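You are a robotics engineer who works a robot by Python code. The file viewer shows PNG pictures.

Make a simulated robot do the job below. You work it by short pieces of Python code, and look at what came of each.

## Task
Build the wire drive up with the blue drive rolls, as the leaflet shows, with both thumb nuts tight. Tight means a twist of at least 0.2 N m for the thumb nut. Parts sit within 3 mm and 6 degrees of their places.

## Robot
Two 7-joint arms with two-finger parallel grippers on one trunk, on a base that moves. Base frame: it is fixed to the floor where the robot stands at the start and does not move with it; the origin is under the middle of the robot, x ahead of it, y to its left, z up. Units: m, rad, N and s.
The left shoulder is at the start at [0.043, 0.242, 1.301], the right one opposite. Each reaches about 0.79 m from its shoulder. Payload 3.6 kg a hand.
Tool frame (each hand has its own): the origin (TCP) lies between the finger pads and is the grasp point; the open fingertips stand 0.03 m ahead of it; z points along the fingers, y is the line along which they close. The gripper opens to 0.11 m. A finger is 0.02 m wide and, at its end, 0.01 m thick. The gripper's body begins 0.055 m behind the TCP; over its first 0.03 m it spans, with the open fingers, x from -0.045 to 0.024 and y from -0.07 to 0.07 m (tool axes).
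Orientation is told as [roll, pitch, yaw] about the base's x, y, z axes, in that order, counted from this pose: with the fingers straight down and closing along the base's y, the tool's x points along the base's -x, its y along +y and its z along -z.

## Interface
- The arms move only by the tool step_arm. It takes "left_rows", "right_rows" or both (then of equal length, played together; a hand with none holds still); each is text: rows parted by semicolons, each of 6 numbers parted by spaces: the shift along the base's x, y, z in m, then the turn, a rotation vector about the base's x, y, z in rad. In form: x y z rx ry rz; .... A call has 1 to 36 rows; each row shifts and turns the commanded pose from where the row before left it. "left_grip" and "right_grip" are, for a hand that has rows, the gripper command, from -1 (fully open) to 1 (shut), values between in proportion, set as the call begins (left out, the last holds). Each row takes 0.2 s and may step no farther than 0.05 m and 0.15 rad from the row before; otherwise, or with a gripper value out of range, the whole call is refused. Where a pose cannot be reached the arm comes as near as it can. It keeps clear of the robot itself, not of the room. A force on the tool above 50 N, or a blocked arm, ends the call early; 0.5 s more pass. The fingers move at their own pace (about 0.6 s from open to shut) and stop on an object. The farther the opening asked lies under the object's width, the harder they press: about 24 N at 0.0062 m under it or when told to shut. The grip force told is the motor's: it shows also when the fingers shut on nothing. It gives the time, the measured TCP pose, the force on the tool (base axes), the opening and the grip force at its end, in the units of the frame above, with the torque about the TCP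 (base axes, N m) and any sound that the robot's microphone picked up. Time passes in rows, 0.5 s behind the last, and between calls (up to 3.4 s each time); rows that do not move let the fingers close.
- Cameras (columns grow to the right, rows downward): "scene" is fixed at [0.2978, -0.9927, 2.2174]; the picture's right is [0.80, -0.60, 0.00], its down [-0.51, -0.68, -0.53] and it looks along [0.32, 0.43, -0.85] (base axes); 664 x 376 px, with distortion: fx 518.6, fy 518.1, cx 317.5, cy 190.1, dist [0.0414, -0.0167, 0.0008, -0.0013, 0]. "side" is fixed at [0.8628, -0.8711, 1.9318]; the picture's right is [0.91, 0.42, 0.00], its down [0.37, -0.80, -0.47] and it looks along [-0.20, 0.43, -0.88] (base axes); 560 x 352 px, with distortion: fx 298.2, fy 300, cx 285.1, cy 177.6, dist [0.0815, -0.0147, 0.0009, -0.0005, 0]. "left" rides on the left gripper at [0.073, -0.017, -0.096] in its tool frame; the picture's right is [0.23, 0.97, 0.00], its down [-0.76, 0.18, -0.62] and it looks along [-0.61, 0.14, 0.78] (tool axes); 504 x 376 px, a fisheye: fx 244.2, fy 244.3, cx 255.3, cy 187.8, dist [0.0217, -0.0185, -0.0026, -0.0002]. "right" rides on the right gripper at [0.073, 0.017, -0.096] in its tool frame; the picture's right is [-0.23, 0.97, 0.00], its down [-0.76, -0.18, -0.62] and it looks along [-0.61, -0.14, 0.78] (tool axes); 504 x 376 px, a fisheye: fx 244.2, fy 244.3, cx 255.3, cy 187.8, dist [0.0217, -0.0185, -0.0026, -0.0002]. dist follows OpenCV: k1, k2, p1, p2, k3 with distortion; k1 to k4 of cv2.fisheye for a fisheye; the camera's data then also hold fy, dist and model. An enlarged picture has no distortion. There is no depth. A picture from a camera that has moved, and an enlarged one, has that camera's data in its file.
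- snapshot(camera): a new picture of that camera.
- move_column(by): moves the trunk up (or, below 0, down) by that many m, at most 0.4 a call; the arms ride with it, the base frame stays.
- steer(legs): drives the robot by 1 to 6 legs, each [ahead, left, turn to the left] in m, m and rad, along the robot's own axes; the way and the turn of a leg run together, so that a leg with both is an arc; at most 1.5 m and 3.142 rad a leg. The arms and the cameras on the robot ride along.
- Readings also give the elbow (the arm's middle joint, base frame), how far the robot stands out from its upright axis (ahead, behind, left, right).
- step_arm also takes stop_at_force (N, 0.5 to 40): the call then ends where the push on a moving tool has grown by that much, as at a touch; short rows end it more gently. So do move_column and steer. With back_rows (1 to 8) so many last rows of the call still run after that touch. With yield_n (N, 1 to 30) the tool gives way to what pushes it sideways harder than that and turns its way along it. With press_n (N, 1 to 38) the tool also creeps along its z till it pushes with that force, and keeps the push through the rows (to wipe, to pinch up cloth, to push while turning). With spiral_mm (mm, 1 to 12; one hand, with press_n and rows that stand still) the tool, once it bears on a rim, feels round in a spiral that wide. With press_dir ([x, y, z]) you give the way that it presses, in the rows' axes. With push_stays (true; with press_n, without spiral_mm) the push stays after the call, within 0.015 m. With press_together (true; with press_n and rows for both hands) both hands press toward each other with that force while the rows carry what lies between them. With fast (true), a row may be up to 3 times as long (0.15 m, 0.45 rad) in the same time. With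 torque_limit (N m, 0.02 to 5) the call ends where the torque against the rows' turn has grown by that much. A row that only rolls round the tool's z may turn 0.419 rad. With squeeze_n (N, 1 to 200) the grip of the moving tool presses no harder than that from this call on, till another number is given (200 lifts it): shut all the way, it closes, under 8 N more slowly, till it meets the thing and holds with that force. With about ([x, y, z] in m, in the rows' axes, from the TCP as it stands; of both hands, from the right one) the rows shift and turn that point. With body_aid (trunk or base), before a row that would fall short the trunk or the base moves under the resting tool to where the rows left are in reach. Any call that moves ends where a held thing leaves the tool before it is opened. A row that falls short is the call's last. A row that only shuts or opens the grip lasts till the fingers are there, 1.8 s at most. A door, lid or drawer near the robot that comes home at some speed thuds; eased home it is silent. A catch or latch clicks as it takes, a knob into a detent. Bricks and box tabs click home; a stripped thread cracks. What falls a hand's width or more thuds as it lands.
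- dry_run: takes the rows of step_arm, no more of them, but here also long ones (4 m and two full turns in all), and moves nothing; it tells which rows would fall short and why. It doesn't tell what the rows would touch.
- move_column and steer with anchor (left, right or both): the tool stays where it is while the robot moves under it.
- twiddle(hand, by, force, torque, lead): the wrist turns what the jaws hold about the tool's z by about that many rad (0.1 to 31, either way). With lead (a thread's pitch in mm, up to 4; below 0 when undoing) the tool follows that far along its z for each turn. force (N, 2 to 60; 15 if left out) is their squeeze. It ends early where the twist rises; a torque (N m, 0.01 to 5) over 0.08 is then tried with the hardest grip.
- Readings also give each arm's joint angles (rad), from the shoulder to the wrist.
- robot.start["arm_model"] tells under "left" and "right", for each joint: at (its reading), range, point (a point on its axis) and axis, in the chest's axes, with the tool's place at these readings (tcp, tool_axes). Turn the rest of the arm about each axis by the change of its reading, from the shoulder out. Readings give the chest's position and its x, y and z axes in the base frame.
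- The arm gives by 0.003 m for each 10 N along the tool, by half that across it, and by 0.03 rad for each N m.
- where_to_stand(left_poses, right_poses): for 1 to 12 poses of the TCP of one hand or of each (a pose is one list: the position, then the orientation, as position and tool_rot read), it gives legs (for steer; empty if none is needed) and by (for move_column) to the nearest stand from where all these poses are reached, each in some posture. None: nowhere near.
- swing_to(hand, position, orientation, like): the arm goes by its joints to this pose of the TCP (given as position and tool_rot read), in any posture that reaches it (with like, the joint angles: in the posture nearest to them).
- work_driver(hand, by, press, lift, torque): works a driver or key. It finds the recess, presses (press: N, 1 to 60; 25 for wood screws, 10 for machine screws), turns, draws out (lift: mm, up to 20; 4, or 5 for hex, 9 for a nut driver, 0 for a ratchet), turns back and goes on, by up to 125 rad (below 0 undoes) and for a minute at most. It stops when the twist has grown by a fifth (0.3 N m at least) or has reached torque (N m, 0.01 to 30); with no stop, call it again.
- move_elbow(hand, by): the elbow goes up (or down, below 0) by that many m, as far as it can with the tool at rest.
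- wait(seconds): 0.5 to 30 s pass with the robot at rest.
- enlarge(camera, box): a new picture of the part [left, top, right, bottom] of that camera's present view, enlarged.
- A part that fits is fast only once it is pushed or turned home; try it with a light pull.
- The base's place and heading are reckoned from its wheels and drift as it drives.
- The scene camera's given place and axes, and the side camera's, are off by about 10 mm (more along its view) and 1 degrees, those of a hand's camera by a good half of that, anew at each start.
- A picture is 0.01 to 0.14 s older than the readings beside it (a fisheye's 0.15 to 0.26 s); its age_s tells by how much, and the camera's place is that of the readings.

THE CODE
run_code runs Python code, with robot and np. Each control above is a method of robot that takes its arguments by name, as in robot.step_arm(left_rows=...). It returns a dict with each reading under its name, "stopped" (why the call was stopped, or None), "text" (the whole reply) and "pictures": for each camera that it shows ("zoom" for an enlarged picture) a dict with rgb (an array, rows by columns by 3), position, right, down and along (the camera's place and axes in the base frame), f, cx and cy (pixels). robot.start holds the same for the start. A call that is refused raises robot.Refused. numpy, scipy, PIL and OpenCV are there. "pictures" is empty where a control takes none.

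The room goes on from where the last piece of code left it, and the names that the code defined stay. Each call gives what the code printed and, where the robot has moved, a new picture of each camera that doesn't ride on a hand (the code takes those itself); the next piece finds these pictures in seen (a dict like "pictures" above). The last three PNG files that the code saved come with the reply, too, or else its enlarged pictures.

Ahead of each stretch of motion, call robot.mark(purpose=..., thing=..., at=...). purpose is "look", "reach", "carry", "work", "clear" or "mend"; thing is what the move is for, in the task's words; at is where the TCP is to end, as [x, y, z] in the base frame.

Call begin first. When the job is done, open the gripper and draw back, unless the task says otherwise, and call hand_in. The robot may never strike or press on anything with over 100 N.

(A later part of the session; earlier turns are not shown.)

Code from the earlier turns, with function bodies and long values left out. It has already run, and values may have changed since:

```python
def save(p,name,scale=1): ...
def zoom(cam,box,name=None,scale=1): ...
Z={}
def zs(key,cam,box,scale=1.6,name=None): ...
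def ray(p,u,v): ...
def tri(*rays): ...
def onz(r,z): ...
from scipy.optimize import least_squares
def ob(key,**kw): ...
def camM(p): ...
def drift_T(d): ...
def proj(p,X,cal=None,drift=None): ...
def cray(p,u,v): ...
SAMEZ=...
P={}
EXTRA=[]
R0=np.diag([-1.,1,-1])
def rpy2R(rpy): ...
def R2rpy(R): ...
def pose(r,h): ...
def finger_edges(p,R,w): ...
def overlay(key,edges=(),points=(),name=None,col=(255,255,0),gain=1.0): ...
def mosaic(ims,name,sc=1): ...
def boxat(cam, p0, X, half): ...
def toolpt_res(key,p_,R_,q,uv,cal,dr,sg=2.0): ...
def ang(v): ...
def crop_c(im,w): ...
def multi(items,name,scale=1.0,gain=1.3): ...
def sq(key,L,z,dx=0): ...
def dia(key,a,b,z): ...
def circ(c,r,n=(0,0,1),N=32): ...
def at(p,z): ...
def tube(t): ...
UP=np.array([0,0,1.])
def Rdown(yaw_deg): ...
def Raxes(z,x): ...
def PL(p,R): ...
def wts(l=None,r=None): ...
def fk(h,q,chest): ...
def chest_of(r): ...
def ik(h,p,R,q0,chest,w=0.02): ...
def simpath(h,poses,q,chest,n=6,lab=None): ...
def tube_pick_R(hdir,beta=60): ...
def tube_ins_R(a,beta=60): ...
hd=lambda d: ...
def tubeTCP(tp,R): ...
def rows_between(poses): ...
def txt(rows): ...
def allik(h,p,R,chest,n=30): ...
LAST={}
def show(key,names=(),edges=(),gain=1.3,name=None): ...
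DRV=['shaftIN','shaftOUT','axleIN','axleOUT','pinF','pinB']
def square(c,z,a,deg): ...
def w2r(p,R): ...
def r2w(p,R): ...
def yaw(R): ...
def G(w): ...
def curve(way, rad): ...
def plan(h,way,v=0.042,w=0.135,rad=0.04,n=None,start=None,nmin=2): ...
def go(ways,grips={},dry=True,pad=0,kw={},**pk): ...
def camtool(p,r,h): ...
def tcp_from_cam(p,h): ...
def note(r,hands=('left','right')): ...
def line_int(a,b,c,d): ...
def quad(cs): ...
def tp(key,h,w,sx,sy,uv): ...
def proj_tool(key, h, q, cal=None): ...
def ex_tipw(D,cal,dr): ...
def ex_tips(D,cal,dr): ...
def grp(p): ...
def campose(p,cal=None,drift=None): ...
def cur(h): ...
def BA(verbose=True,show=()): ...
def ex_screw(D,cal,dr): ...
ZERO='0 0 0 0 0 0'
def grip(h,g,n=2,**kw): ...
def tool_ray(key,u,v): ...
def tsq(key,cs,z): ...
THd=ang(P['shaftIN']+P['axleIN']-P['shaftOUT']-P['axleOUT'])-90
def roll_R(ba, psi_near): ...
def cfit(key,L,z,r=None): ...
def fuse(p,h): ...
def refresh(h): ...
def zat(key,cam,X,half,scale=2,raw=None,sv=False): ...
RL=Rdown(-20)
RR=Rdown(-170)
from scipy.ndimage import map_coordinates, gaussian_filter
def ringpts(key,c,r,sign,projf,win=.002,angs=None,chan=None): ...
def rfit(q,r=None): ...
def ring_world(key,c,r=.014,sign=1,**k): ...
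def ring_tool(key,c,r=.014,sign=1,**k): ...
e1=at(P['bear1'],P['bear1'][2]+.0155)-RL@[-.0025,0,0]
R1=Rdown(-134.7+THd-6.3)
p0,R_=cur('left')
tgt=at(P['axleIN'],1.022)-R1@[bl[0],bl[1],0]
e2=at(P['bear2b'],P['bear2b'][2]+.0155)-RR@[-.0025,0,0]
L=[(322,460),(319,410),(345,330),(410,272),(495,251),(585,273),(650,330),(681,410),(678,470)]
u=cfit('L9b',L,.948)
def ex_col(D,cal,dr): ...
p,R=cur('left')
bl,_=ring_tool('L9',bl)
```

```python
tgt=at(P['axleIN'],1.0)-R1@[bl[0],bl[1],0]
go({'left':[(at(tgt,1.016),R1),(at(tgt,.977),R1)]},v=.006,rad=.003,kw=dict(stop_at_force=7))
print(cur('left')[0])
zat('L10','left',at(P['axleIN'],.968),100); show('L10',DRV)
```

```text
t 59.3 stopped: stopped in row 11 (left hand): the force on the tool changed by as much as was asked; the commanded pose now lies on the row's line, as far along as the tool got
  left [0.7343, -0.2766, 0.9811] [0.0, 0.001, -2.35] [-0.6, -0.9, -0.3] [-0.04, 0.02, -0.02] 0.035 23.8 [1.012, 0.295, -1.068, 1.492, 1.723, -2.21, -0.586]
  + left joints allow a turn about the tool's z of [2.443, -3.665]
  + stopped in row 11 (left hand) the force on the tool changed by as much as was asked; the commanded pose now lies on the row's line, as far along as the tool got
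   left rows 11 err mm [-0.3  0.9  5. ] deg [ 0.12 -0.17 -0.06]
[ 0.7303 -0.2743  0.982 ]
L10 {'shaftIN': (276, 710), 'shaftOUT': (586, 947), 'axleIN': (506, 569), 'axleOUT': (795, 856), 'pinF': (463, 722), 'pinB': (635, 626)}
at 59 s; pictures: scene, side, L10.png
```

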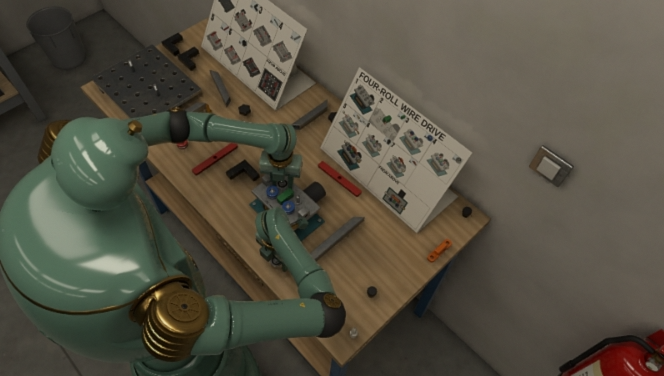

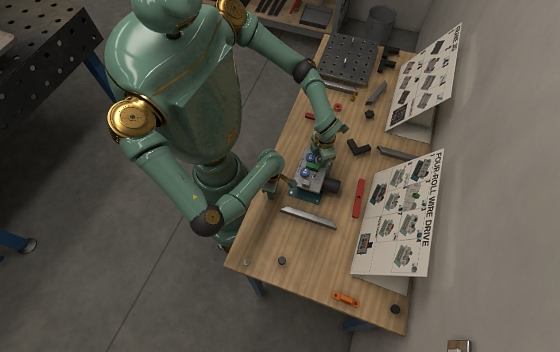

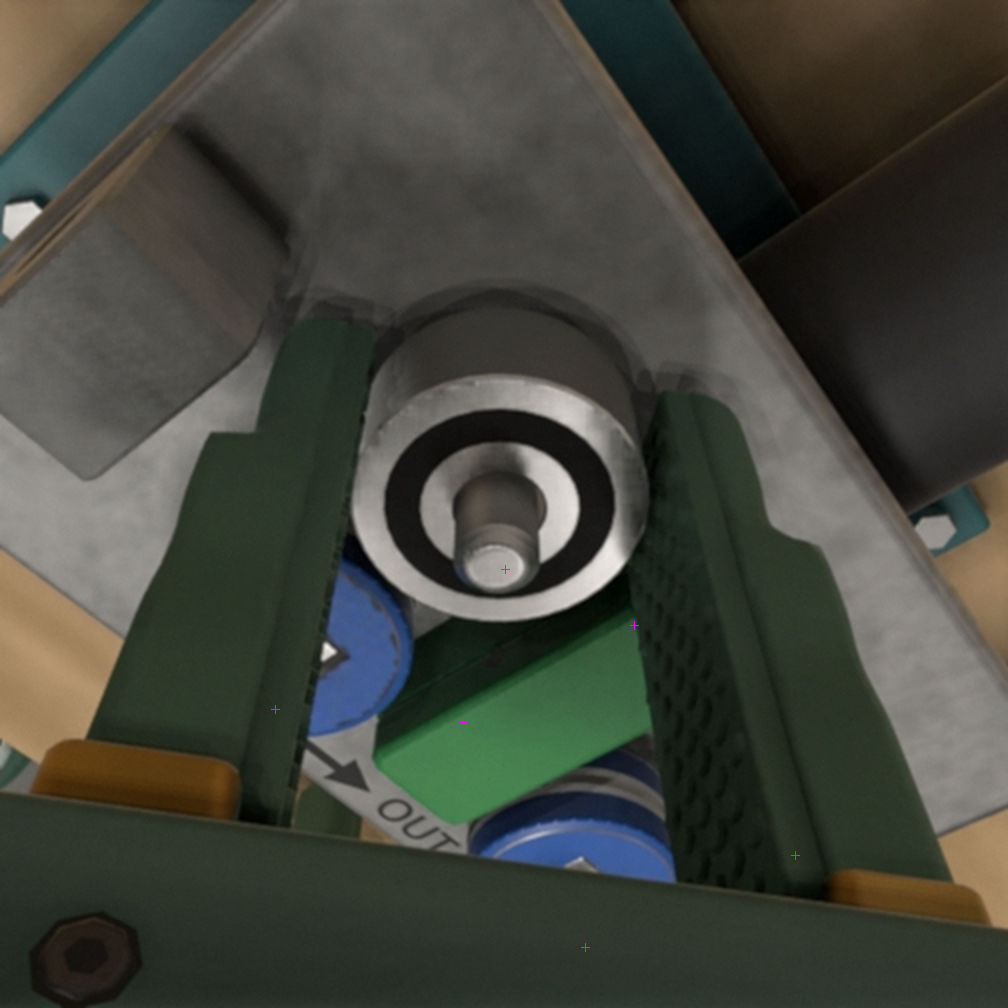

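```python
ob('L10',axleIN=(496,567),boltOUTB=(935,531)); BA(0)
refresh('right'); zat('R19','right',P['bear2b'],70); c=onz(cray(Z['R19'],*ring_world('R19',P['bear2b'])),P['bear2b'][2])
p,R=cur('right'); print('in tool',(c-p)@R)
d=w2r(at(c,P['bear2b'][2]+.0153)-R@[-.0027,0,0],R)[0]-w2r(p,R)[0]; print(d)
robot.mark(purpose='reach',thing='second pressure roll (bearing)',at=[float(v) for v in np.array(LAST['right_position'])+d])
note(robot.step_arm(left_rows='; '.join([ZERO]*2),left_grip=G(.040),right_rows=txt([np.r_[d,0,0,0]]+[np.zeros(6)])))
grip('right',1,1)
zat('R20','right',P['bear2b'],70); show('R20',['bear2b'])
p,R=cur('right'); br,_=ring_tool('R20',np.array([-.0027,0,p[2]-P['bear2b'][2]]))
print('bar near edge',[onz(cray(Z['l3'],*a),.86) for a in((990,82),(767,737))],[onz(cray(Z['l3'],*a),.86) for a in((610,827),)])
```

```text
R19 [ 0.597  -0.4303  0.8774] r 14.05 e 0.032
in tool [-0.005  -0.0002  0.0158]
[-0.0023 -0.0002 -0.0005]
t 60.0 stopped: None
  left [0.7337, -0.2758, 0.9818] [0.0, 0.001, -2.35] [0.3, 0.1, -0.1] [0.01, -0.04, -0.04] 0.0403 0.1 [1.011, 0.297, -1.068, 1.494, 1.723, -2.21, -0.588]
  right [0.6039, -0.4314, 0.8929] [0.001, 0.001, -2.967] [0.3, 0.2, -0.4] [-0.01, 0.02, 0.02] 0.0539 0.1 [1.117, 0.438, -1.688, 1.834, -2.623, 1.663, 0.801]
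  + left joints allow a turn about the tool's z of [2.443, -3.665]
  + right joints allow a turn about the tool's z of [2.443, -4.363]
t 60.8 stopped: None
  right [0.6038, -0.4309, 0.8929] [0.001, 0.001, -2.967] [-1.0, -0.9, 0.2] [0.02, 0.01, -0.01] 0.0341 24.8 [1.117, 0.436, -1.688, 1.834, -2.623, 1.663, 0.801]
  + left_mean force [-0.16, -0.08, 0.27]
  + right_mean force [0.01, -0.08, 0.15]
  + right joints allow a turn about the tool's z of [2.443, -4.363]
R20 {'bear2b': (526, 531)}
R20 in tool [-0.003  -0.0001  0.0151] r 14.08 e 0.013
bar near edge [array([0.5159, 0.1678, 0.86  ]), array([0.7387, 0.1938, 0.86  ])] [array([0.7912, 0.1551, 0.86  ])]
at 61 s; pictures: scene, side, R20.png
```

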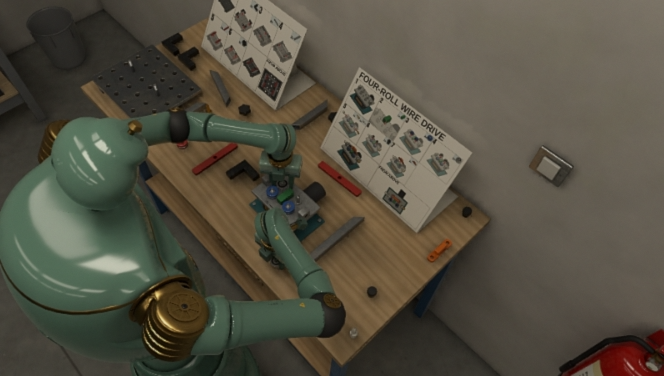

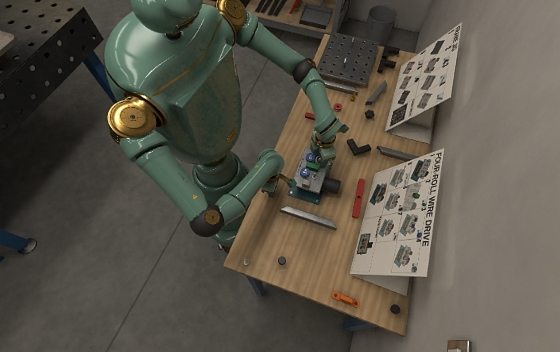

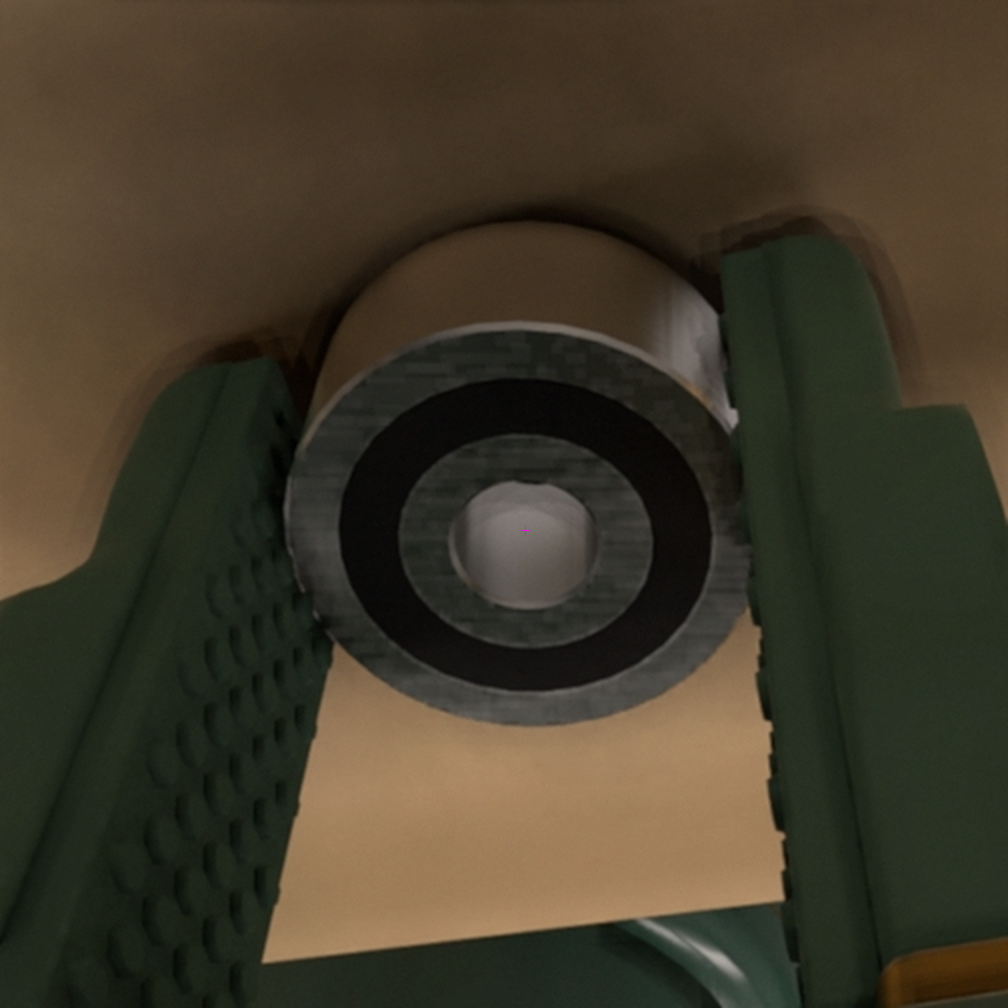

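```python
zt=0.8595; BETA=58
def tube_grasp(tp_,hdeg,r0=-.001,clear=.0025,beta=BETA):
    R=tube_pick_R(hd(hdeg),beta); corner=at(tp_,zt+clear)-hd(hdeg)*r0
    return corner-R@[-.01,0,.03],R
chA=chest_of(LAST)
R2=Rdown(-212.7+THd-6.3)
qa=simpath('right',[w2r(at(P['axleOUT'],1.04),R2),w2r(at(P['axleOUT'],.98),R2)],LAST['right_joint angles'],chA)
W=hd(THd); U=hd(THd-90); C=(P['pinF']+P['pinB'])/2
for hdeg in(-84,-60,-40,-20,0,20):
    g,Rw=tube_grasp(P['wtip'],hdeg); Ri=tube_ins_R(U,BETA); print('h',hdeg)
    simpath('right',[w2r(at(P['axleOUT'],1.04),R2),w2r(g-Rw[:,2]*.06,Rw),w2r(g,Rw),w2r(g+[0,0,.1],Rw),w2r(at(C,1.08)-U*.13,Ri),w2r(at(C,.98)-U*.1,Ri)],qa,chA,n=8)
g,Rb=tube_grasp(P['btip'],96); Ri=tube_ins_R(-U,BETA); p0,R_=cur('left'); print('brass')
simpath('left',[w2r(at(p0,1.045),R_),w2r(g-Rb[:,2]*.06,Rb),w2r(g,Rb),w2r(g+[0,0,.12],Rb),w2r(at(C,1.08)+U*.13,Ri),w2r(at(C,.98)+U*.1,Ri)],LAST['left_joint angles'],chA,n=8)
```

```text
0 [ 1.38  0.09 -1.43  1.29 -2.49  1.97  1.1 ] err 0.0000 0.000 elbow [ 0.6  -0.6   1.23]
1 [ 1.27  0.07 -1.45  1.22 -2.53  1.86  1.11] err 0.0000 0.000 elbow [ 0.59 -0.59  1.19]
h -84
0 [ 1.38  0.09 -1.43  1.29 -2.49  1.97  1.1 ] err 0.0000 0.000 elbow [ 0.6  -0.6   1.23]
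1 [ 1.46  0.35 -2.33  1.68 -2.85  2.26  2.22] err 0.0000 0.000 elbow [ 0.59 -0.69  1.23]
2 [ 1.41  0.43 -2.39  1.6  -2.85  2.09  2.27] err 0.0000 0.000 elbow [ 0.58 -0.71  1.21]
3 [ 1.7   0.5  -2.42  1.89 -2.8   2.23  2.2 ] err 0.0000 0.000 elbow [ 0.58 -0.74  1.3 ]
4 [ 1.26 -0.11 -1.23  1.22 -2.25  1.52  2.21] err 0.0000 0.000 elbow [ 0.59 -0.54  1.2 ]
5 [ 1.08 -0.04 -1.27  1.17 -2.27  1.37  2.12] err 0.0000 0.000 elbow [ 0.57 -0.56  1.14]
h -60
0 [ 1.38  0.09 -1.43  1.29 -2.49  1.97  1.1 ] err 0.0000 0.000 elbow [ 0.6  -0.6   1.23]
1 [ 1.58  0.29 -2.56  1.94 -2.85  2.04  2.37] err 0.0112 0.116 elbow [ 0.6  -0.68  1.26]
2 [ 1.52  0.4  -2.56  1.76 -2.85  1.87  2.31] err 0.0134 0.159 elbow [ 0.59 -0.71  1.24]
3 [ 1.81  0.49 -2.56  2.08 -2.85  2.02  2.21] err 0.0139 0.150 elbow [ 0.58 -0.73  1.32]
4 [ 1.33 -0.08 -1.33  1.22 -2.12  1.42  2.26] err 0.0000 0.000 elbow [ 0.6  -0.55  1.21]
5 [ 1.15 -0.02 -1.38  1.17 -2.14  1.28  2.17] err 0.0000 0.000 elbow [ 0.58 -0.57  1.16]
h -40
0 [ 1.38  0.09 -1.43  1.29 -2.49  1.97  1.1 ] err 0.0000 0.000 elbow [ 0.6  -0.6   1.23]
1 [ 1.65  0.36 -2.56  2.05 -2.85  1.91  2.22] err 0.0366 0.362 elbow [ 0.6  -0.7   1.28]
2 [ 1.58  0.47 -2.56  1.84 -2.85  1.68  2.14] err 0.0360 0.367 elbow [ 0.58 -0.73  1.26]
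3 [ 1.89  0.59 -2.56  2.16 -2.85  1.82  2.02] err 0.0331 0.343 elbow [ 0.56 -0.76  1.34]
4 [ 1.41 -0.07 -1.44  1.22 -1.96  1.32  2.3 ] err 0.0106 0.100 elbow [ 0.6  -0.55  1.23]
5 [ 1.23 -0.01 -1.5   1.17 -1.99  1.17  2.22] err 0.0000 0.000 elbow [ 0.59 -0.57  1.18]
h -20
0 [ 1.38  0.09 -1.43  1.29 -2.49  1.97  1.1 ] err 0.0000 0.000 elbow [ 0.6  -0.6   1.23]
1 [ 1.78  0.73 -2.56  2.17 -2.85  1.47  1.83] err 0.0518 0.589 elbow [ 0.54 -0.8   1.31]
2 [ 1.7   0.78 -2.56  1.95 -2.85  1.2   1.8 ] err 0.0500 0.586 elbow [ 0.53 -0.81  1.29]
3 [-0.24 -0.39  0.6   2.28 -2.85  0.95 -0.91] err 0.0522 0.398 elbow [ 0.23 -0.5   1.01]
4 [ 1.11 -0.18 -1.    1.22 -2.57  1.74  2.05] err 0.0671 0.766 elbow [ 0.57 -0.52  1.16]
5 [ 0.93 -0.11 -1.01  1.17 -2.58  1.57  1.96] err 0.0000 0.000 elbow [ 0.54 -0.54  1.11]
h 0
0 [ 1.38  0.09 -1.43  1.29 -2.49  1.97  1.1 ] err 0.0000 0.000 elbow [ 0.6  -0.6   1.23]
1 [-0.42 -0.17  0.56  2.19 -2.64  1.   -1.04] err 0.0272 0.322 elbow [ 0.17 -0.57  1.01]
2 [-0.27 -0.15  0.53  1.99 -2.69  0.94 -1.05] err 0.0000 0.000 elbow [ 0.22 -0.57  1.  ]
3 [-0.34  0.09  0.44  2.29 -2.85  1.12 -0.65] err 0.0026 0.030 elbow [ 0.2  -0.64  1.01]
4 [ 1.51 -0.06 -1.59  1.22 -1.77  1.19  2.34] err 0.0203 0.231 elbow [ 0.61 -0.55  1.26]
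5 [ 1.32 -0.01 -1.65  1.17 -1.81  1.05  2.26] err 0.0000 0.000 elbow [ 0.6  -0.57  1.2 ]
h 20
0 [ 1.38  0.09 -1.43  1.29 -2.49  1.97  1.1 ] err 0.0000 0.000 elbow [ 0.6  -0.6   1.23]
1 [-0.78  1.    0.11  2.02 -2.37  0.1  -0.02] err 0.0127 0.152 elbow [ 0.19 -0.87  1.17]
2 [-0.44  0.94 -0.14  1.87 -2.4   0.17 -0.07] err 0.0000 0.000 elbow [ 0.23 -0.85  1.12]
3 [-0.65  1.01  0.22  2.17 -2.45  0.43  0.  ] err 0.0000 0.000 elbow [ 0.21 -0.87  1.16]
4 [ 1.42 -0.07 -1.46  1.22 -1.94  1.3   2.31] err 0.0090 0.102 elbow [ 0.6  -0.55  1.24]
5 [ 1.24 -0.01 -1.52  1.17 -1.97  1.16  2.23] err 0.0000 0.000 elbow [ 0.59 -0.57  1.18]
brass
0 [ 1.16  0.33 -1.11  1.57  1.96 -2.32 -0.43] err 0.0000 0.000 elbow [ 0.58 -0.04  1.17]
1 [ 1.04  0.63 -1.49  1.15  1.33 -2.32  0.04] err 0.0000 0.000 elbow [0.52 0.04 1.15]
2 [ 1.01  0.65 -1.54  1.    1.16 -2.02 -0.16] err 0.0000 0.000 elbow [0.52 0.05 1.15]
3 [ 1.15  0.86 -1.45  1.4   1.49 -2.5   0.06] err 0.0000 0.000 elbow [0.5 0.1 1.2]
4 [ 1.1   0.11 -1.01  1.49  1.65 -1.7   0.18] err 0.0000 0.000 elbow [ 0.58 -0.11  1.15]
5 [ 0.9   0.18 -1.02  1.45  1.49 -1.52 -0.05] err 0.0000 0.000 elbow [ 0.54 -0.09  1.1 ]
at 61 s; pictures: none, as the robot has not moved
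```

```python
p0,R_=cur('right'); tgt=at(P['axleOUT'],1.022)-R2@[br[0],br[1],0]
q0,Q_=cur('left'); gB,Rb=tube_grasp(P['btip'],96); pre=gB-Rb[:,2]*.055+[0,0,.005]
robot.mark(purpose='carry',thing='second pressure roll (bearing)',at=[float(v) for v in w2r(at(tgt,.982),R0)[0]])
go({'right':[(at(p0,1.04),R_),(at(tgt,1.047),R2),(tgt,R2)],'left':[(at(q0,1.045),Q_),(pre+[0,-.06,.075],tube_pick_R(hd(90),45)),(pre,Rb)]},v=.035,rad=.03)
zat('R21','right',at(P['axleOUT'],.975),95); show('R21',DRV+['boltOUTF','boltINF','boltOUTB'])
zat('R21b','right',at(P['axleOUT'],.955),30); overlay('R21b',circ(P['colaOUT'],.0086)+circ(P['colaOUT'],.005),name='a.png',gain=1.8)
def tube(t,z0=None):
    z0=z0 or zt; return circ(at(t,z0),.01)+circ(at(t,z0+.02),.01)+circ(at(t,z0+.02),.005)+circ(at(t,z0+.047),.005)
zat('L11','left',at(P['btip'],.885),70); show('L11',['btip'],tube(P['btip']))
```

```text
t 64.4 stopped: None
  right [0.7426, -0.3487, 1.0222] [-0.003, -0.003, 2.576] [-0.4, -0.6, -1.0] [0.0, 0.01, -0.02] 0.0341 23.8 [1.363, 0.091, -1.452, 1.262, -2.468, 1.909, 1.107]
  left [0.7362, 0.0917, 0.9211] [-0.005, 1.012, -1.469] [-0.2, -0.3, -0.2] [-0.01, 0.03, 0.01] 0.0403 0.1 [1.052, 0.646, -1.504, 1.155, 1.335, -2.306, 0.028]
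  + left joints allow a turn about the tool's z of [2.967, -4.189]
  + right joints allow a turn about the tool's z of [2.094, -4.189]
   right rows 16 err mm [ 0.1 -1.   0.3] deg [0.16 0.01 0.01]
   left rows 16 err mm [0.6 0.8 1.3] deg [-0.04  0.14 -0.03]
R21 {'shaftIN': (474, 960), 'shaftOUT': (729, 717), 'axleIN': (292, 870), 'axleOUT': (528, 580), 'pinF': (577, 765), 'pinB': (426, 672), 'boltOUTF': (965, 347), 'boltINF': (497, 834), 'boltOUTB': (574, -37)}
L11 {'btip': (570, 378)}
at 64 s; pictures: scene, side, R21.png, a.png, L11.png
```

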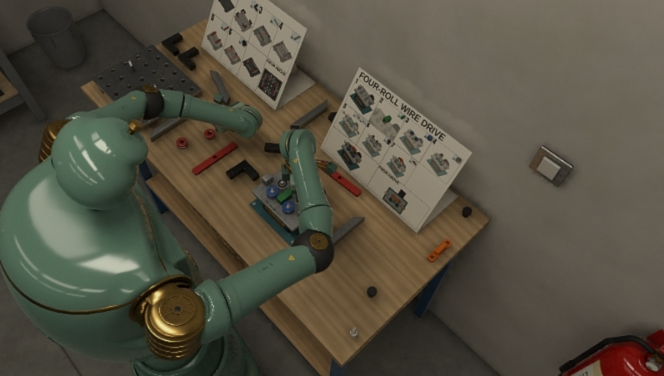

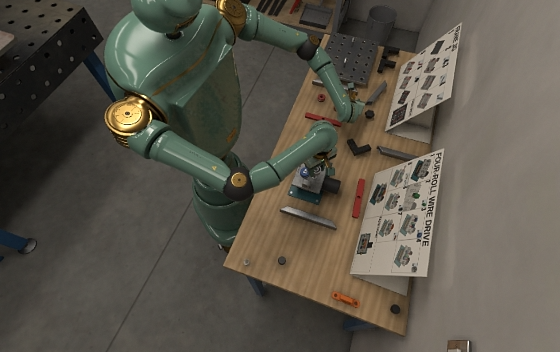

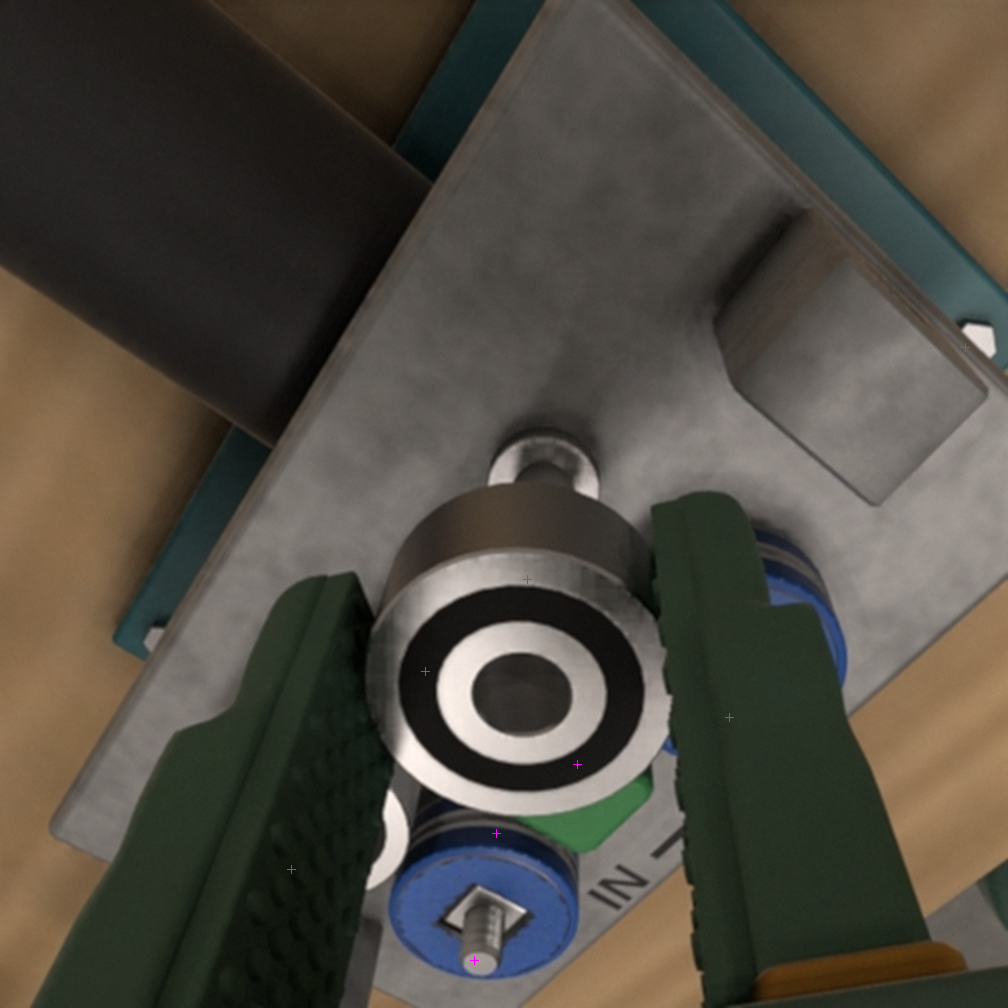

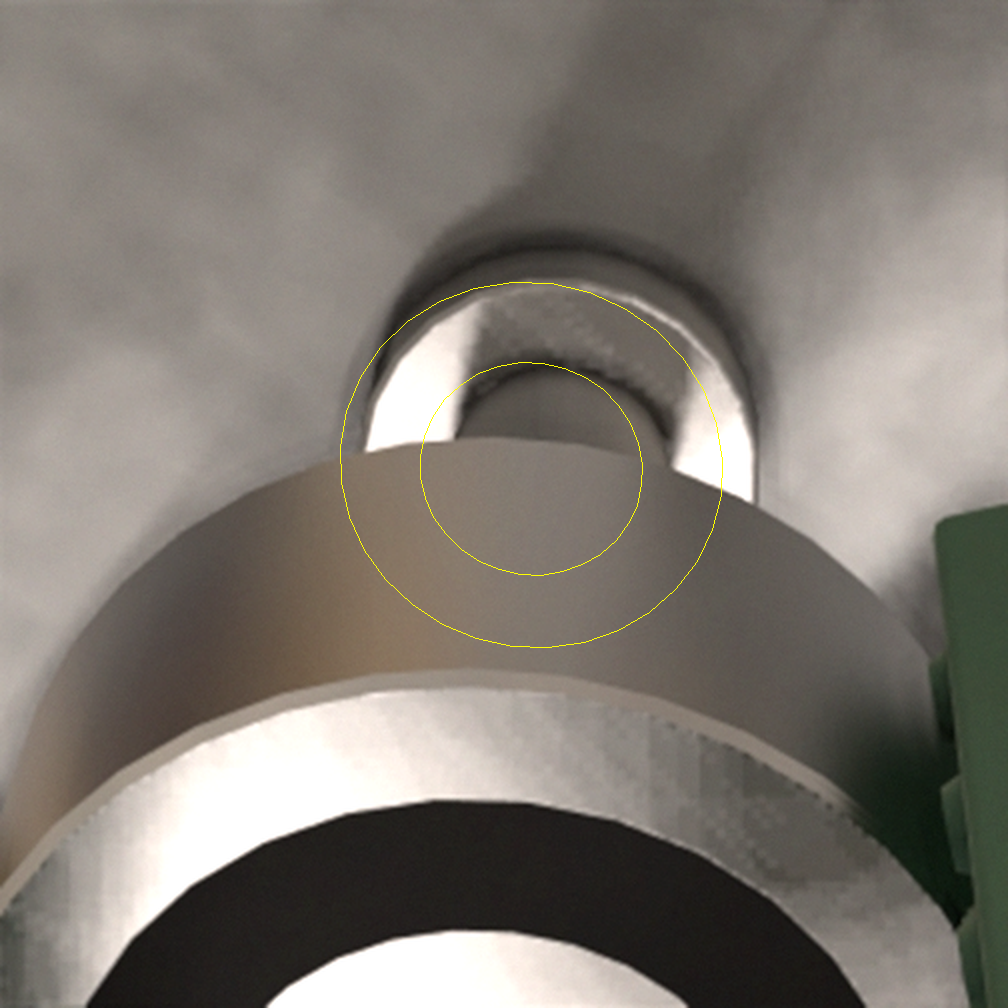

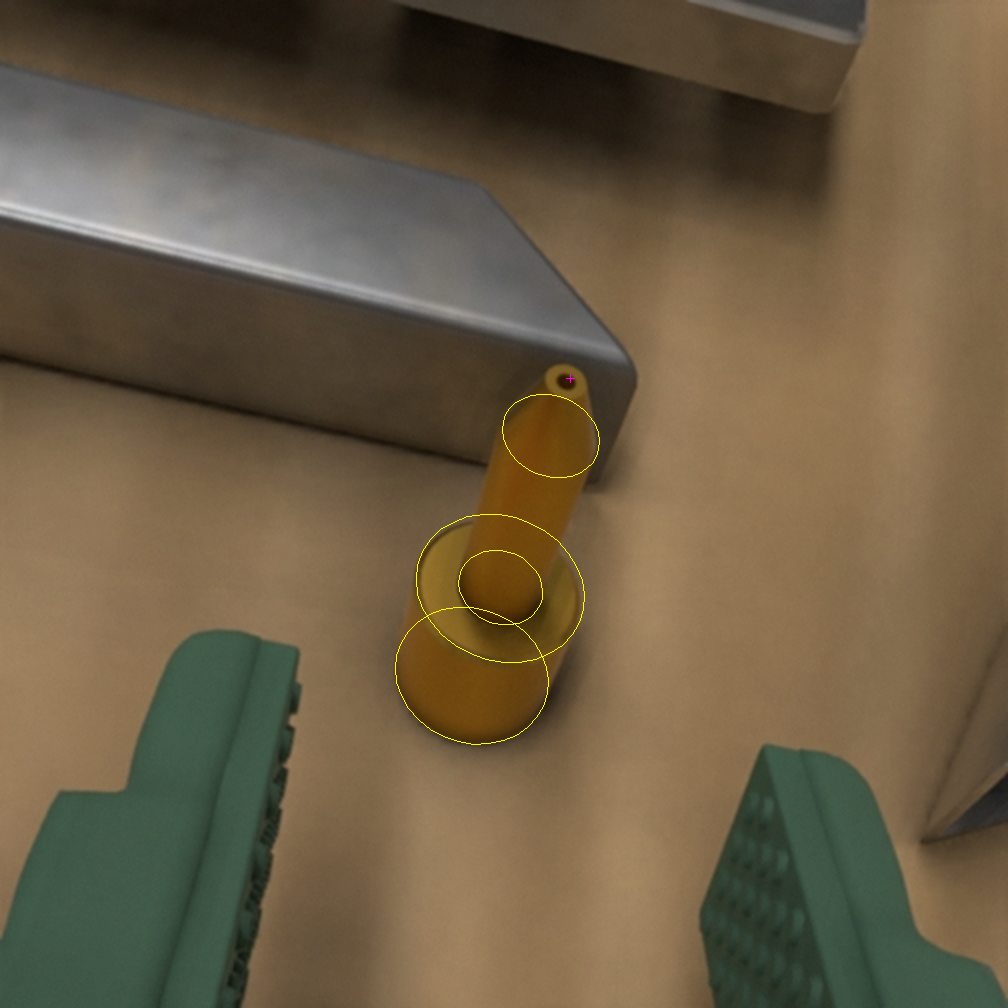

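```python
u=cfit('R21b',[(367,450),(385,380),(430,322),(490,288),(560,279),(640,297),(705,350),(748,425),(753,495)],.948); ob('R21b',colaOUT=u)
ob('R21',shaftIN=(481,964),boltOUTF=(977,341)); ob('L11',btip=(566,381))
tp('L11','left',.0403,1,-1,(299,647)); tp('L11','left',.0403,1,1,(764,744)); tp('L11','left',.0403,-1,1,(699,918))
BA(2,show=['axleOUT','btip'])
p,R=cur('right'); print('axle in tool',(P['axleOUT']-p)@R,(P['colaOUT']-p)@R, 'direct',onz(tool_ray('R21b',*u),((P['colaOUT']-p)@R)[2]))
br,_=ring_tool('R21',br)
tgt=at(P['axleOUT'],1.0)-R2@[br[0],br[1],0]
go({'right':[(at(tgt,1.016),R2),(at(tgt,.977),R2)]},v=.006,rad=.003,kw=dict(stop_at_force=7))
print(cur('right')[0])
zat('R22','right',at(P['axleOUT'],.968),100); show('R22',DRV)
```

```text
R21b centre [ 0.7353 -0.3454  0.948 ] r 8.71 rms 0.06
  res R16 bear2b [3.2 0.9]
cost 102.7 585 drift [array([-0.0035,  0.0021, -0.0033])]
axleOUT [ 0.7363 -0.3445  0.9777] [0.7 0.8 0.6]
btip [0.7261 0.1578 0.9148] [0.8 0.9 0.8]
axle in tool [-0.003   0.0007  0.0432] [-0.0029  0.0007  0.0723] direct [-0.003   0.0007  0.0723]
R21 in tool [-0.0028 -0.0001  0.0151] r 13.99 e 0.042
t 67.4 stopped: stopped in row 10 (right hand): the force on the tool changed by as much as was asked; the commanded pose now lies on the row's line, as far along as the tool got
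  right [0.7425, -0.3486, 0.9809] [-0.002, 0.003, 2.577] [-0.7, 0.6, -1.1] [-0.04, 0.02, 0.0] 0.0341 24.1 [1.309, 0.075, -1.499, 1.211, -2.461, 1.808, 1.136]
  + right joints allow a turn about the tool's z of [2.094, -4.363]
  + stopped in row 10 (right hand) the force on the tool changed by as much as was asked; the commanded pose now lies on the row's line, as far along as the tool got
   right rows 10 err mm [-0.7 -0.4  3.8] deg [-0.13 -0.29 -0.02]
[ 0.738  -0.3466  0.9808]
R22 {'shaftIN': (465, 986), 'shaftOUT': (776, 734), 'axleIN': (241, 895), 'axleOUT': (523, 583), 'pinF': (588, 753), 'pinB': (404, 654)}
at 67 s; pictures: scene, side, R22.png
```

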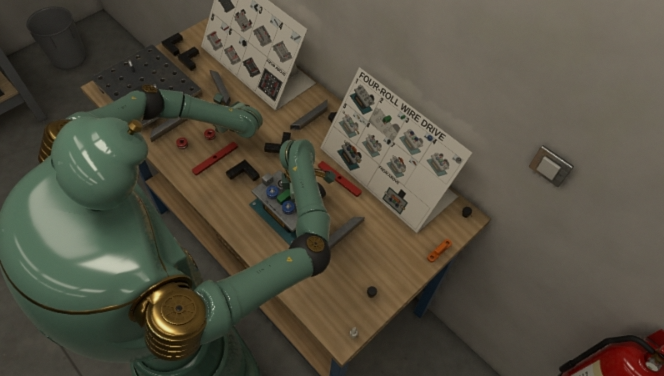

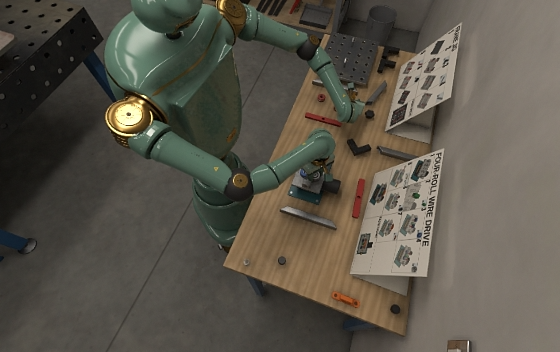

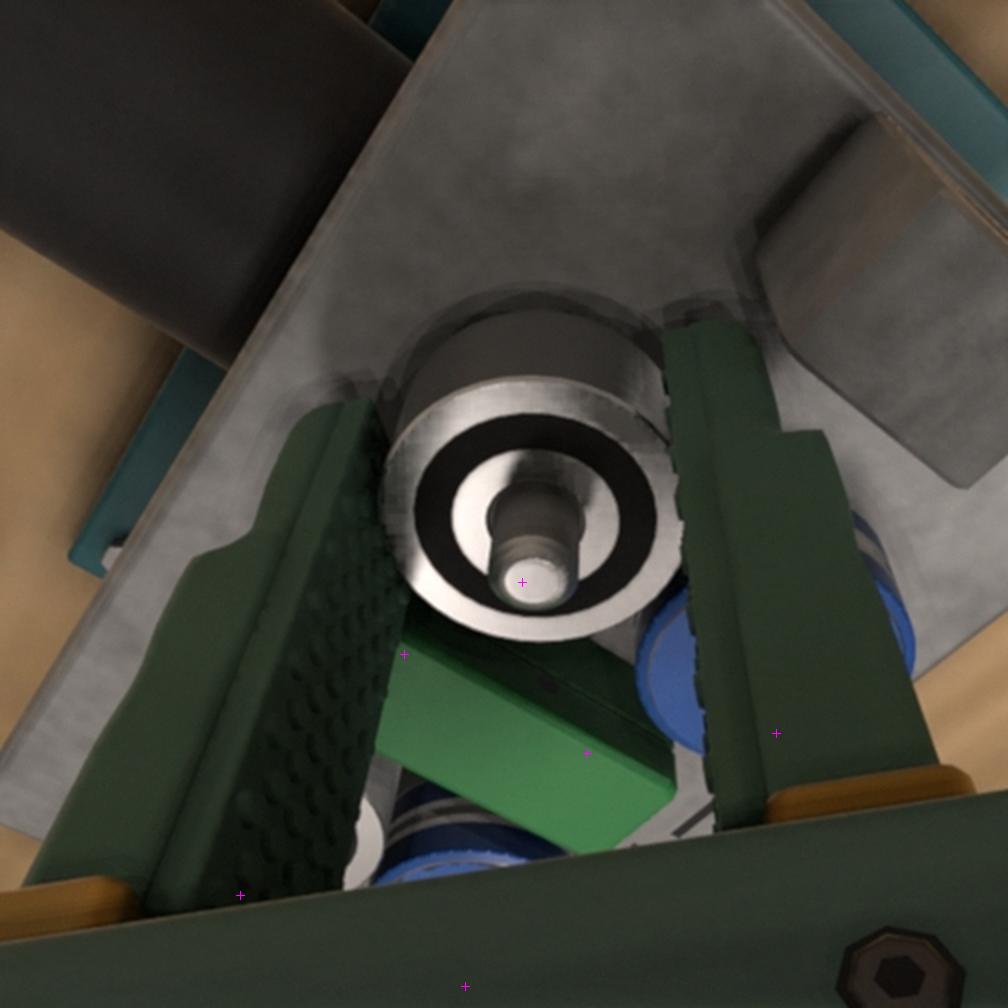

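```python
ob('R22',axleOUT=(532,582)); BA(0)
robot.mark(purpose='clear',thing='second pressure roll (bearing)',at=[float(v) for v in w2r(at(P['axleOUT'],1.045),R0)[0]])
grip('right',G(.040),1)
p0,R_=cur('right'); gW,Rw=tube_grasp(P['wtip'],-95); preW=gW-Rw[:,2]*.055+[0,0,.005]
gB,Rb=tube_grasp(P['btip'],96)
robot.mark(purpose='reach',thing='brass outlet guide and white inlet guide',at=[float(v) for v in w2r(gB,R0)[0]])
go({'right':[(at(p0,1.045),R_),(preW+[.02,.07,.085],tube_pick_R(hd(-80),40)),(preW,Rw)],'left':[(gB-Rb[:,2]*.02+[0,0,.002],Rb),(gB+[0,0,.0005],Rb)]},v=.04,rad=.025)
zat('R23','right',at(P['wtip'],.885),70); show('R23',['wtip'],tube(P['wtip']))
zat('L12','left',at(P['btip'],.885),75); show('L12',['btip'],tube(P['btip'])+finger_edges(*cur('left'),.0403))
zat('c2','side',at(P['btip'],.885)-[0,.04,0],22,1.8); show('c2')
```

```text
t 68.0 stopped: None
  right [0.7422, -0.3488, 0.9799] [-0.002, 0.002, 2.577] [0.8, 0.1, 0.7] [0.01, -0.04, -0.01] 0.04 0.0 [1.309, 0.077, -1.499, 1.211, -2.461, 1.808, 1.134]
  + left_mean force [-0.07, 0.07, -0.16]
  + right_mean force [-0.12, 0.62, -0.43]
  + right joints allow a turn about the tool's z of [2.094, -4.363]
t 71.5 stopped: None
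  right [0.6557, -0.6544, 0.9218] [-0.003, 1.011, 1.485] [-1.0, 0.6, 0.0] [-0.02, 0.02, 0.02] 0.04 0.0 [1.477, 0.316, -2.32, 1.517, -2.66, 2.222, 2.239]
  left [0.7305, 0.1375, 0.887] [-0.004, 1.012, -1.469] [0.8, 0.4, 0.2] [-0.01, -0.02, 0.01] 0.0403 0.1 [1.014, 0.653, -1.545, 1.002, 1.166, -2.023, -0.159]
  + left joints allow a turn about the tool's z of [2.793, -4.014]
  + right joints allow a turn about the tool's z of [0.873, -5.411]
   right rows 15 err mm [0.3 0.8 0.2] deg [ 0.15 -0.08 -0.1 ]
   left rows 15 err mm [-0.3  0.2  0. ] deg [-0.03  0.07 -0.03]
R23 {'wtip': (447, 380)}
L12 {'btip': (598, 336)}
c2 {}
at 71 s; pictures: scene, side, R23.png, L12.png, c2.png
```

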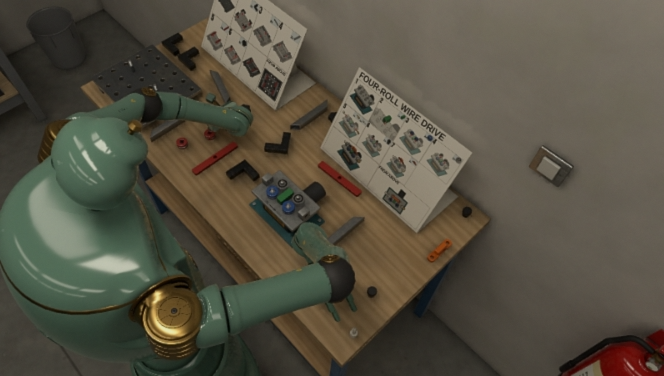

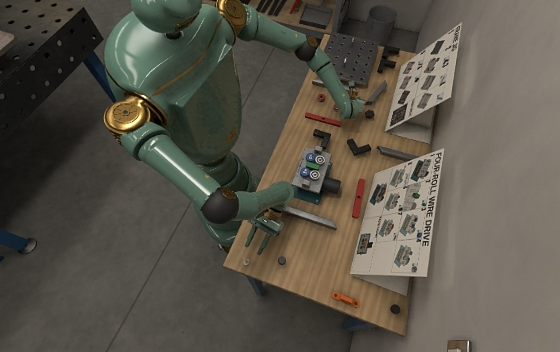

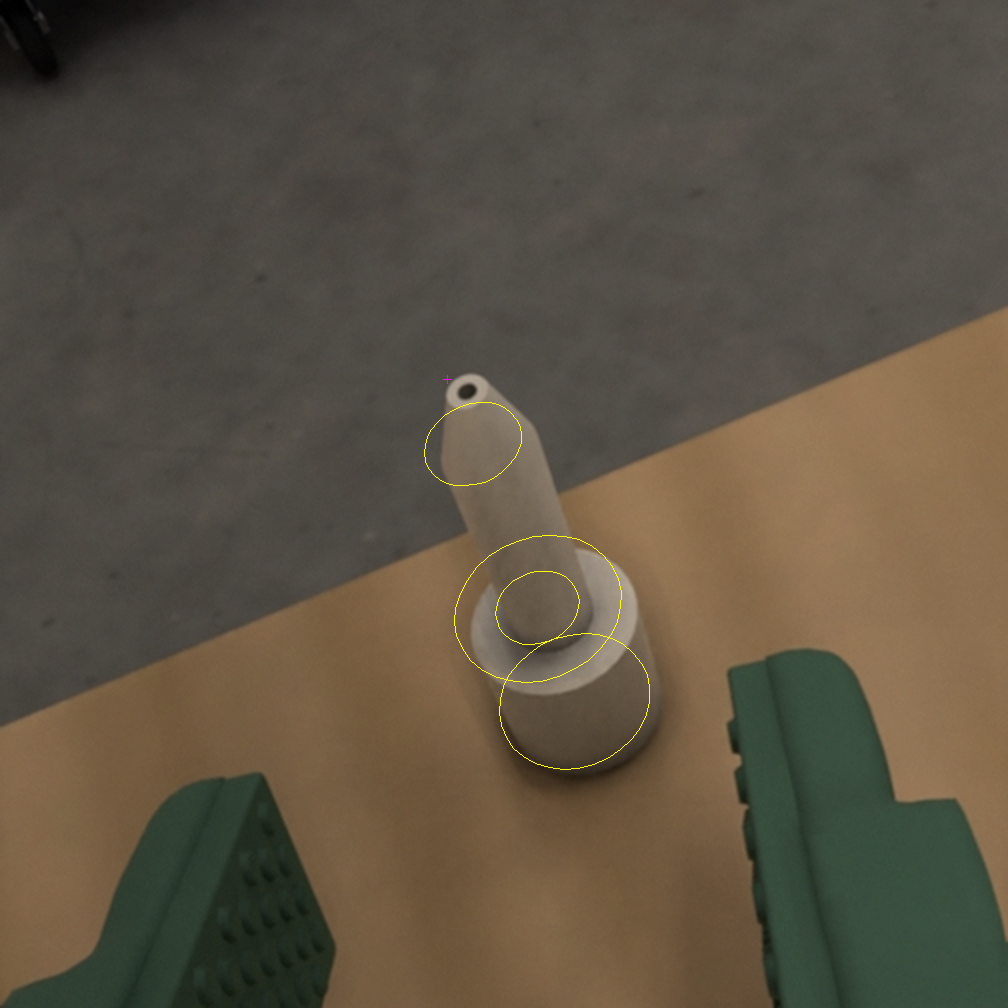

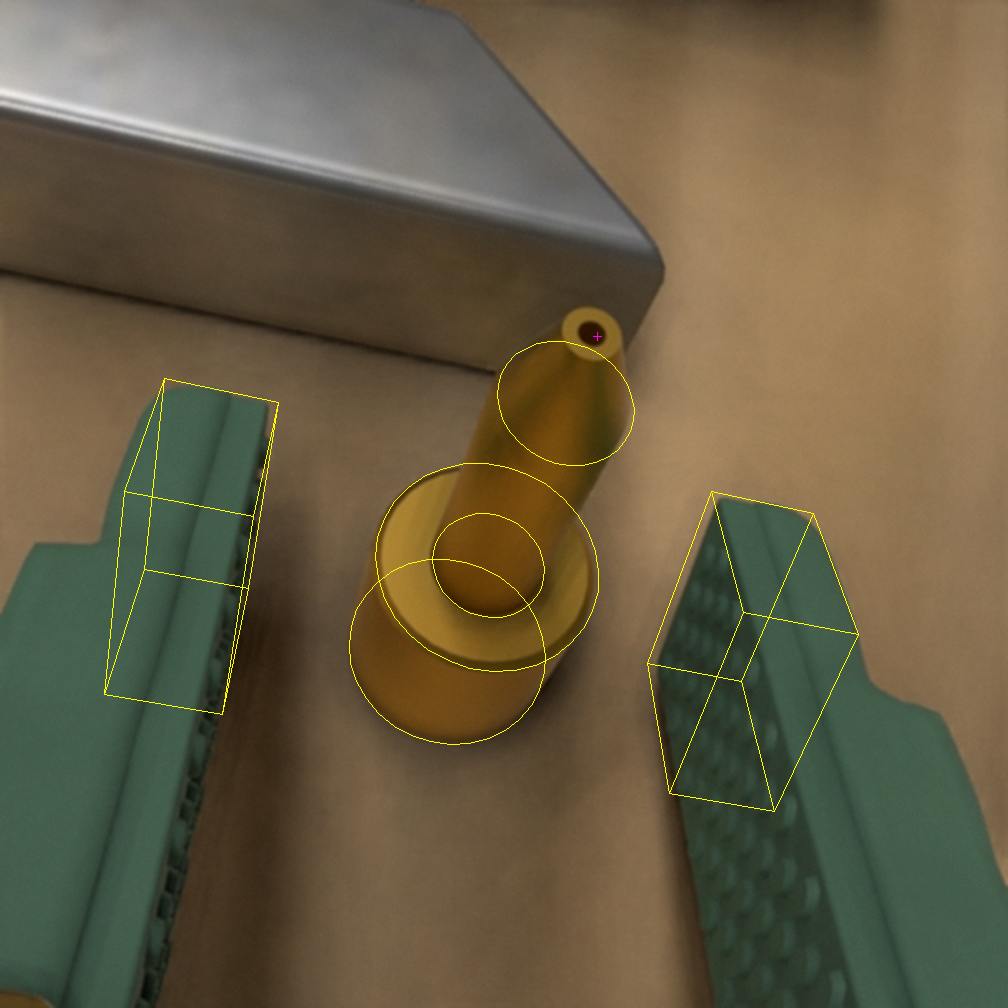

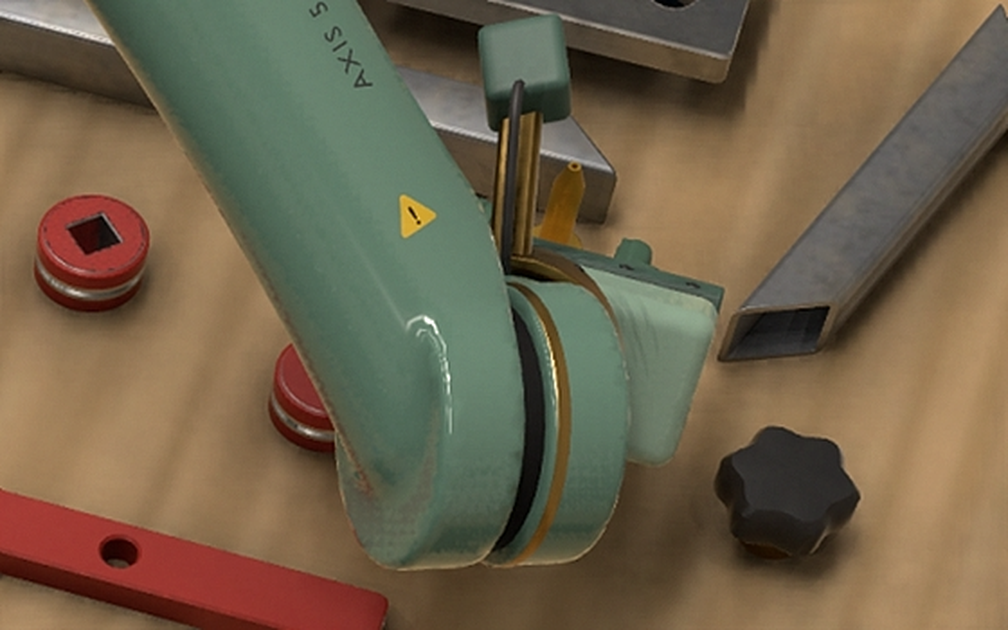

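```python
ob('L12',btip=(591.5,333.5)); ob('R23',wtip=(467,391))
tp('R23','right',.040,1,-1,(262,773)); tp('R23','right',.040,-1,-1,(337,948)); tp('R23','right',.040,1,1,(728,669))
BA(2,show=['btip','wtip'])
p,R=cur('left'); print('brass base in tool',(at(P['btip'],zt)-p)@R, 'axis',UP@R)
gW,Rw=tube_grasp(P['wtip'],-95)
go({'right':[(gW-Rw[:,2]*.02+[0,0,.002],Rw),(gW+[0,0,.0003],Rw)],'left':[cur('left')]},{'left':1},v=.016)
zat('R24','right',at(P['wtip'],.885),75); show('R24',['wtip'],tube(P['wtip'])+finger_edges(*cur('right'),.04))
zat('L13','left',at(P['btip'],.885),75); show('L13',['btip'],tube(P['btip']))
```

```text
res R16 bear2b [3.2 0.9]
cost 105.5 606 drift [array([-0.0035,  0.002 , -0.0033])]
btip [0.726  0.1578 0.9146] [0.8 0.9 0.8]
wtip [ 0.6448 -0.7184  0.9146] [0.8 0.9 0.7]
brass base in tool [-0.013  -0.0001  0.0308] axis [ 0.8478 -0.0012 -0.5303]
t 72.9 stopped: None
  right [0.6523, -0.7008, 0.8867] [0.001, 1.008, 1.487] [0.6, -0.7, 0.3] [0.02, 0.0, -0.01] 0.04 0.0 [1.395, 0.405, -2.334, 1.468, -2.71, 2.107, 2.267]
  left [0.7309, 0.1377, 0.8874] [-0.006, 1.012, -1.469] [-0.9, -0.4, 0.1] [-0.03, 0.01, 0.01] 0.0187 24.3 [1.016, 0.653, -1.545, 1.002, 1.166, -2.023, -0.161]
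  + left joints allow a turn about the tool's z of [2.793, -4.014]
  + right joints allow a turn about the tool's z of [0.698, -5.411]
   right rows 6 err mm [-0.3  0.7 -0.7] deg [ 0.08 -0.1  -0.14]
   left rows 6 err mm [0.  0.3 0.4] deg [-0.03  0.03  0.01]
R24 {'wtip': (401, 321)}
L13 {'btip': (596, 333)}
at 73 s; pictures: scene, side, R24.png, L13.png
```

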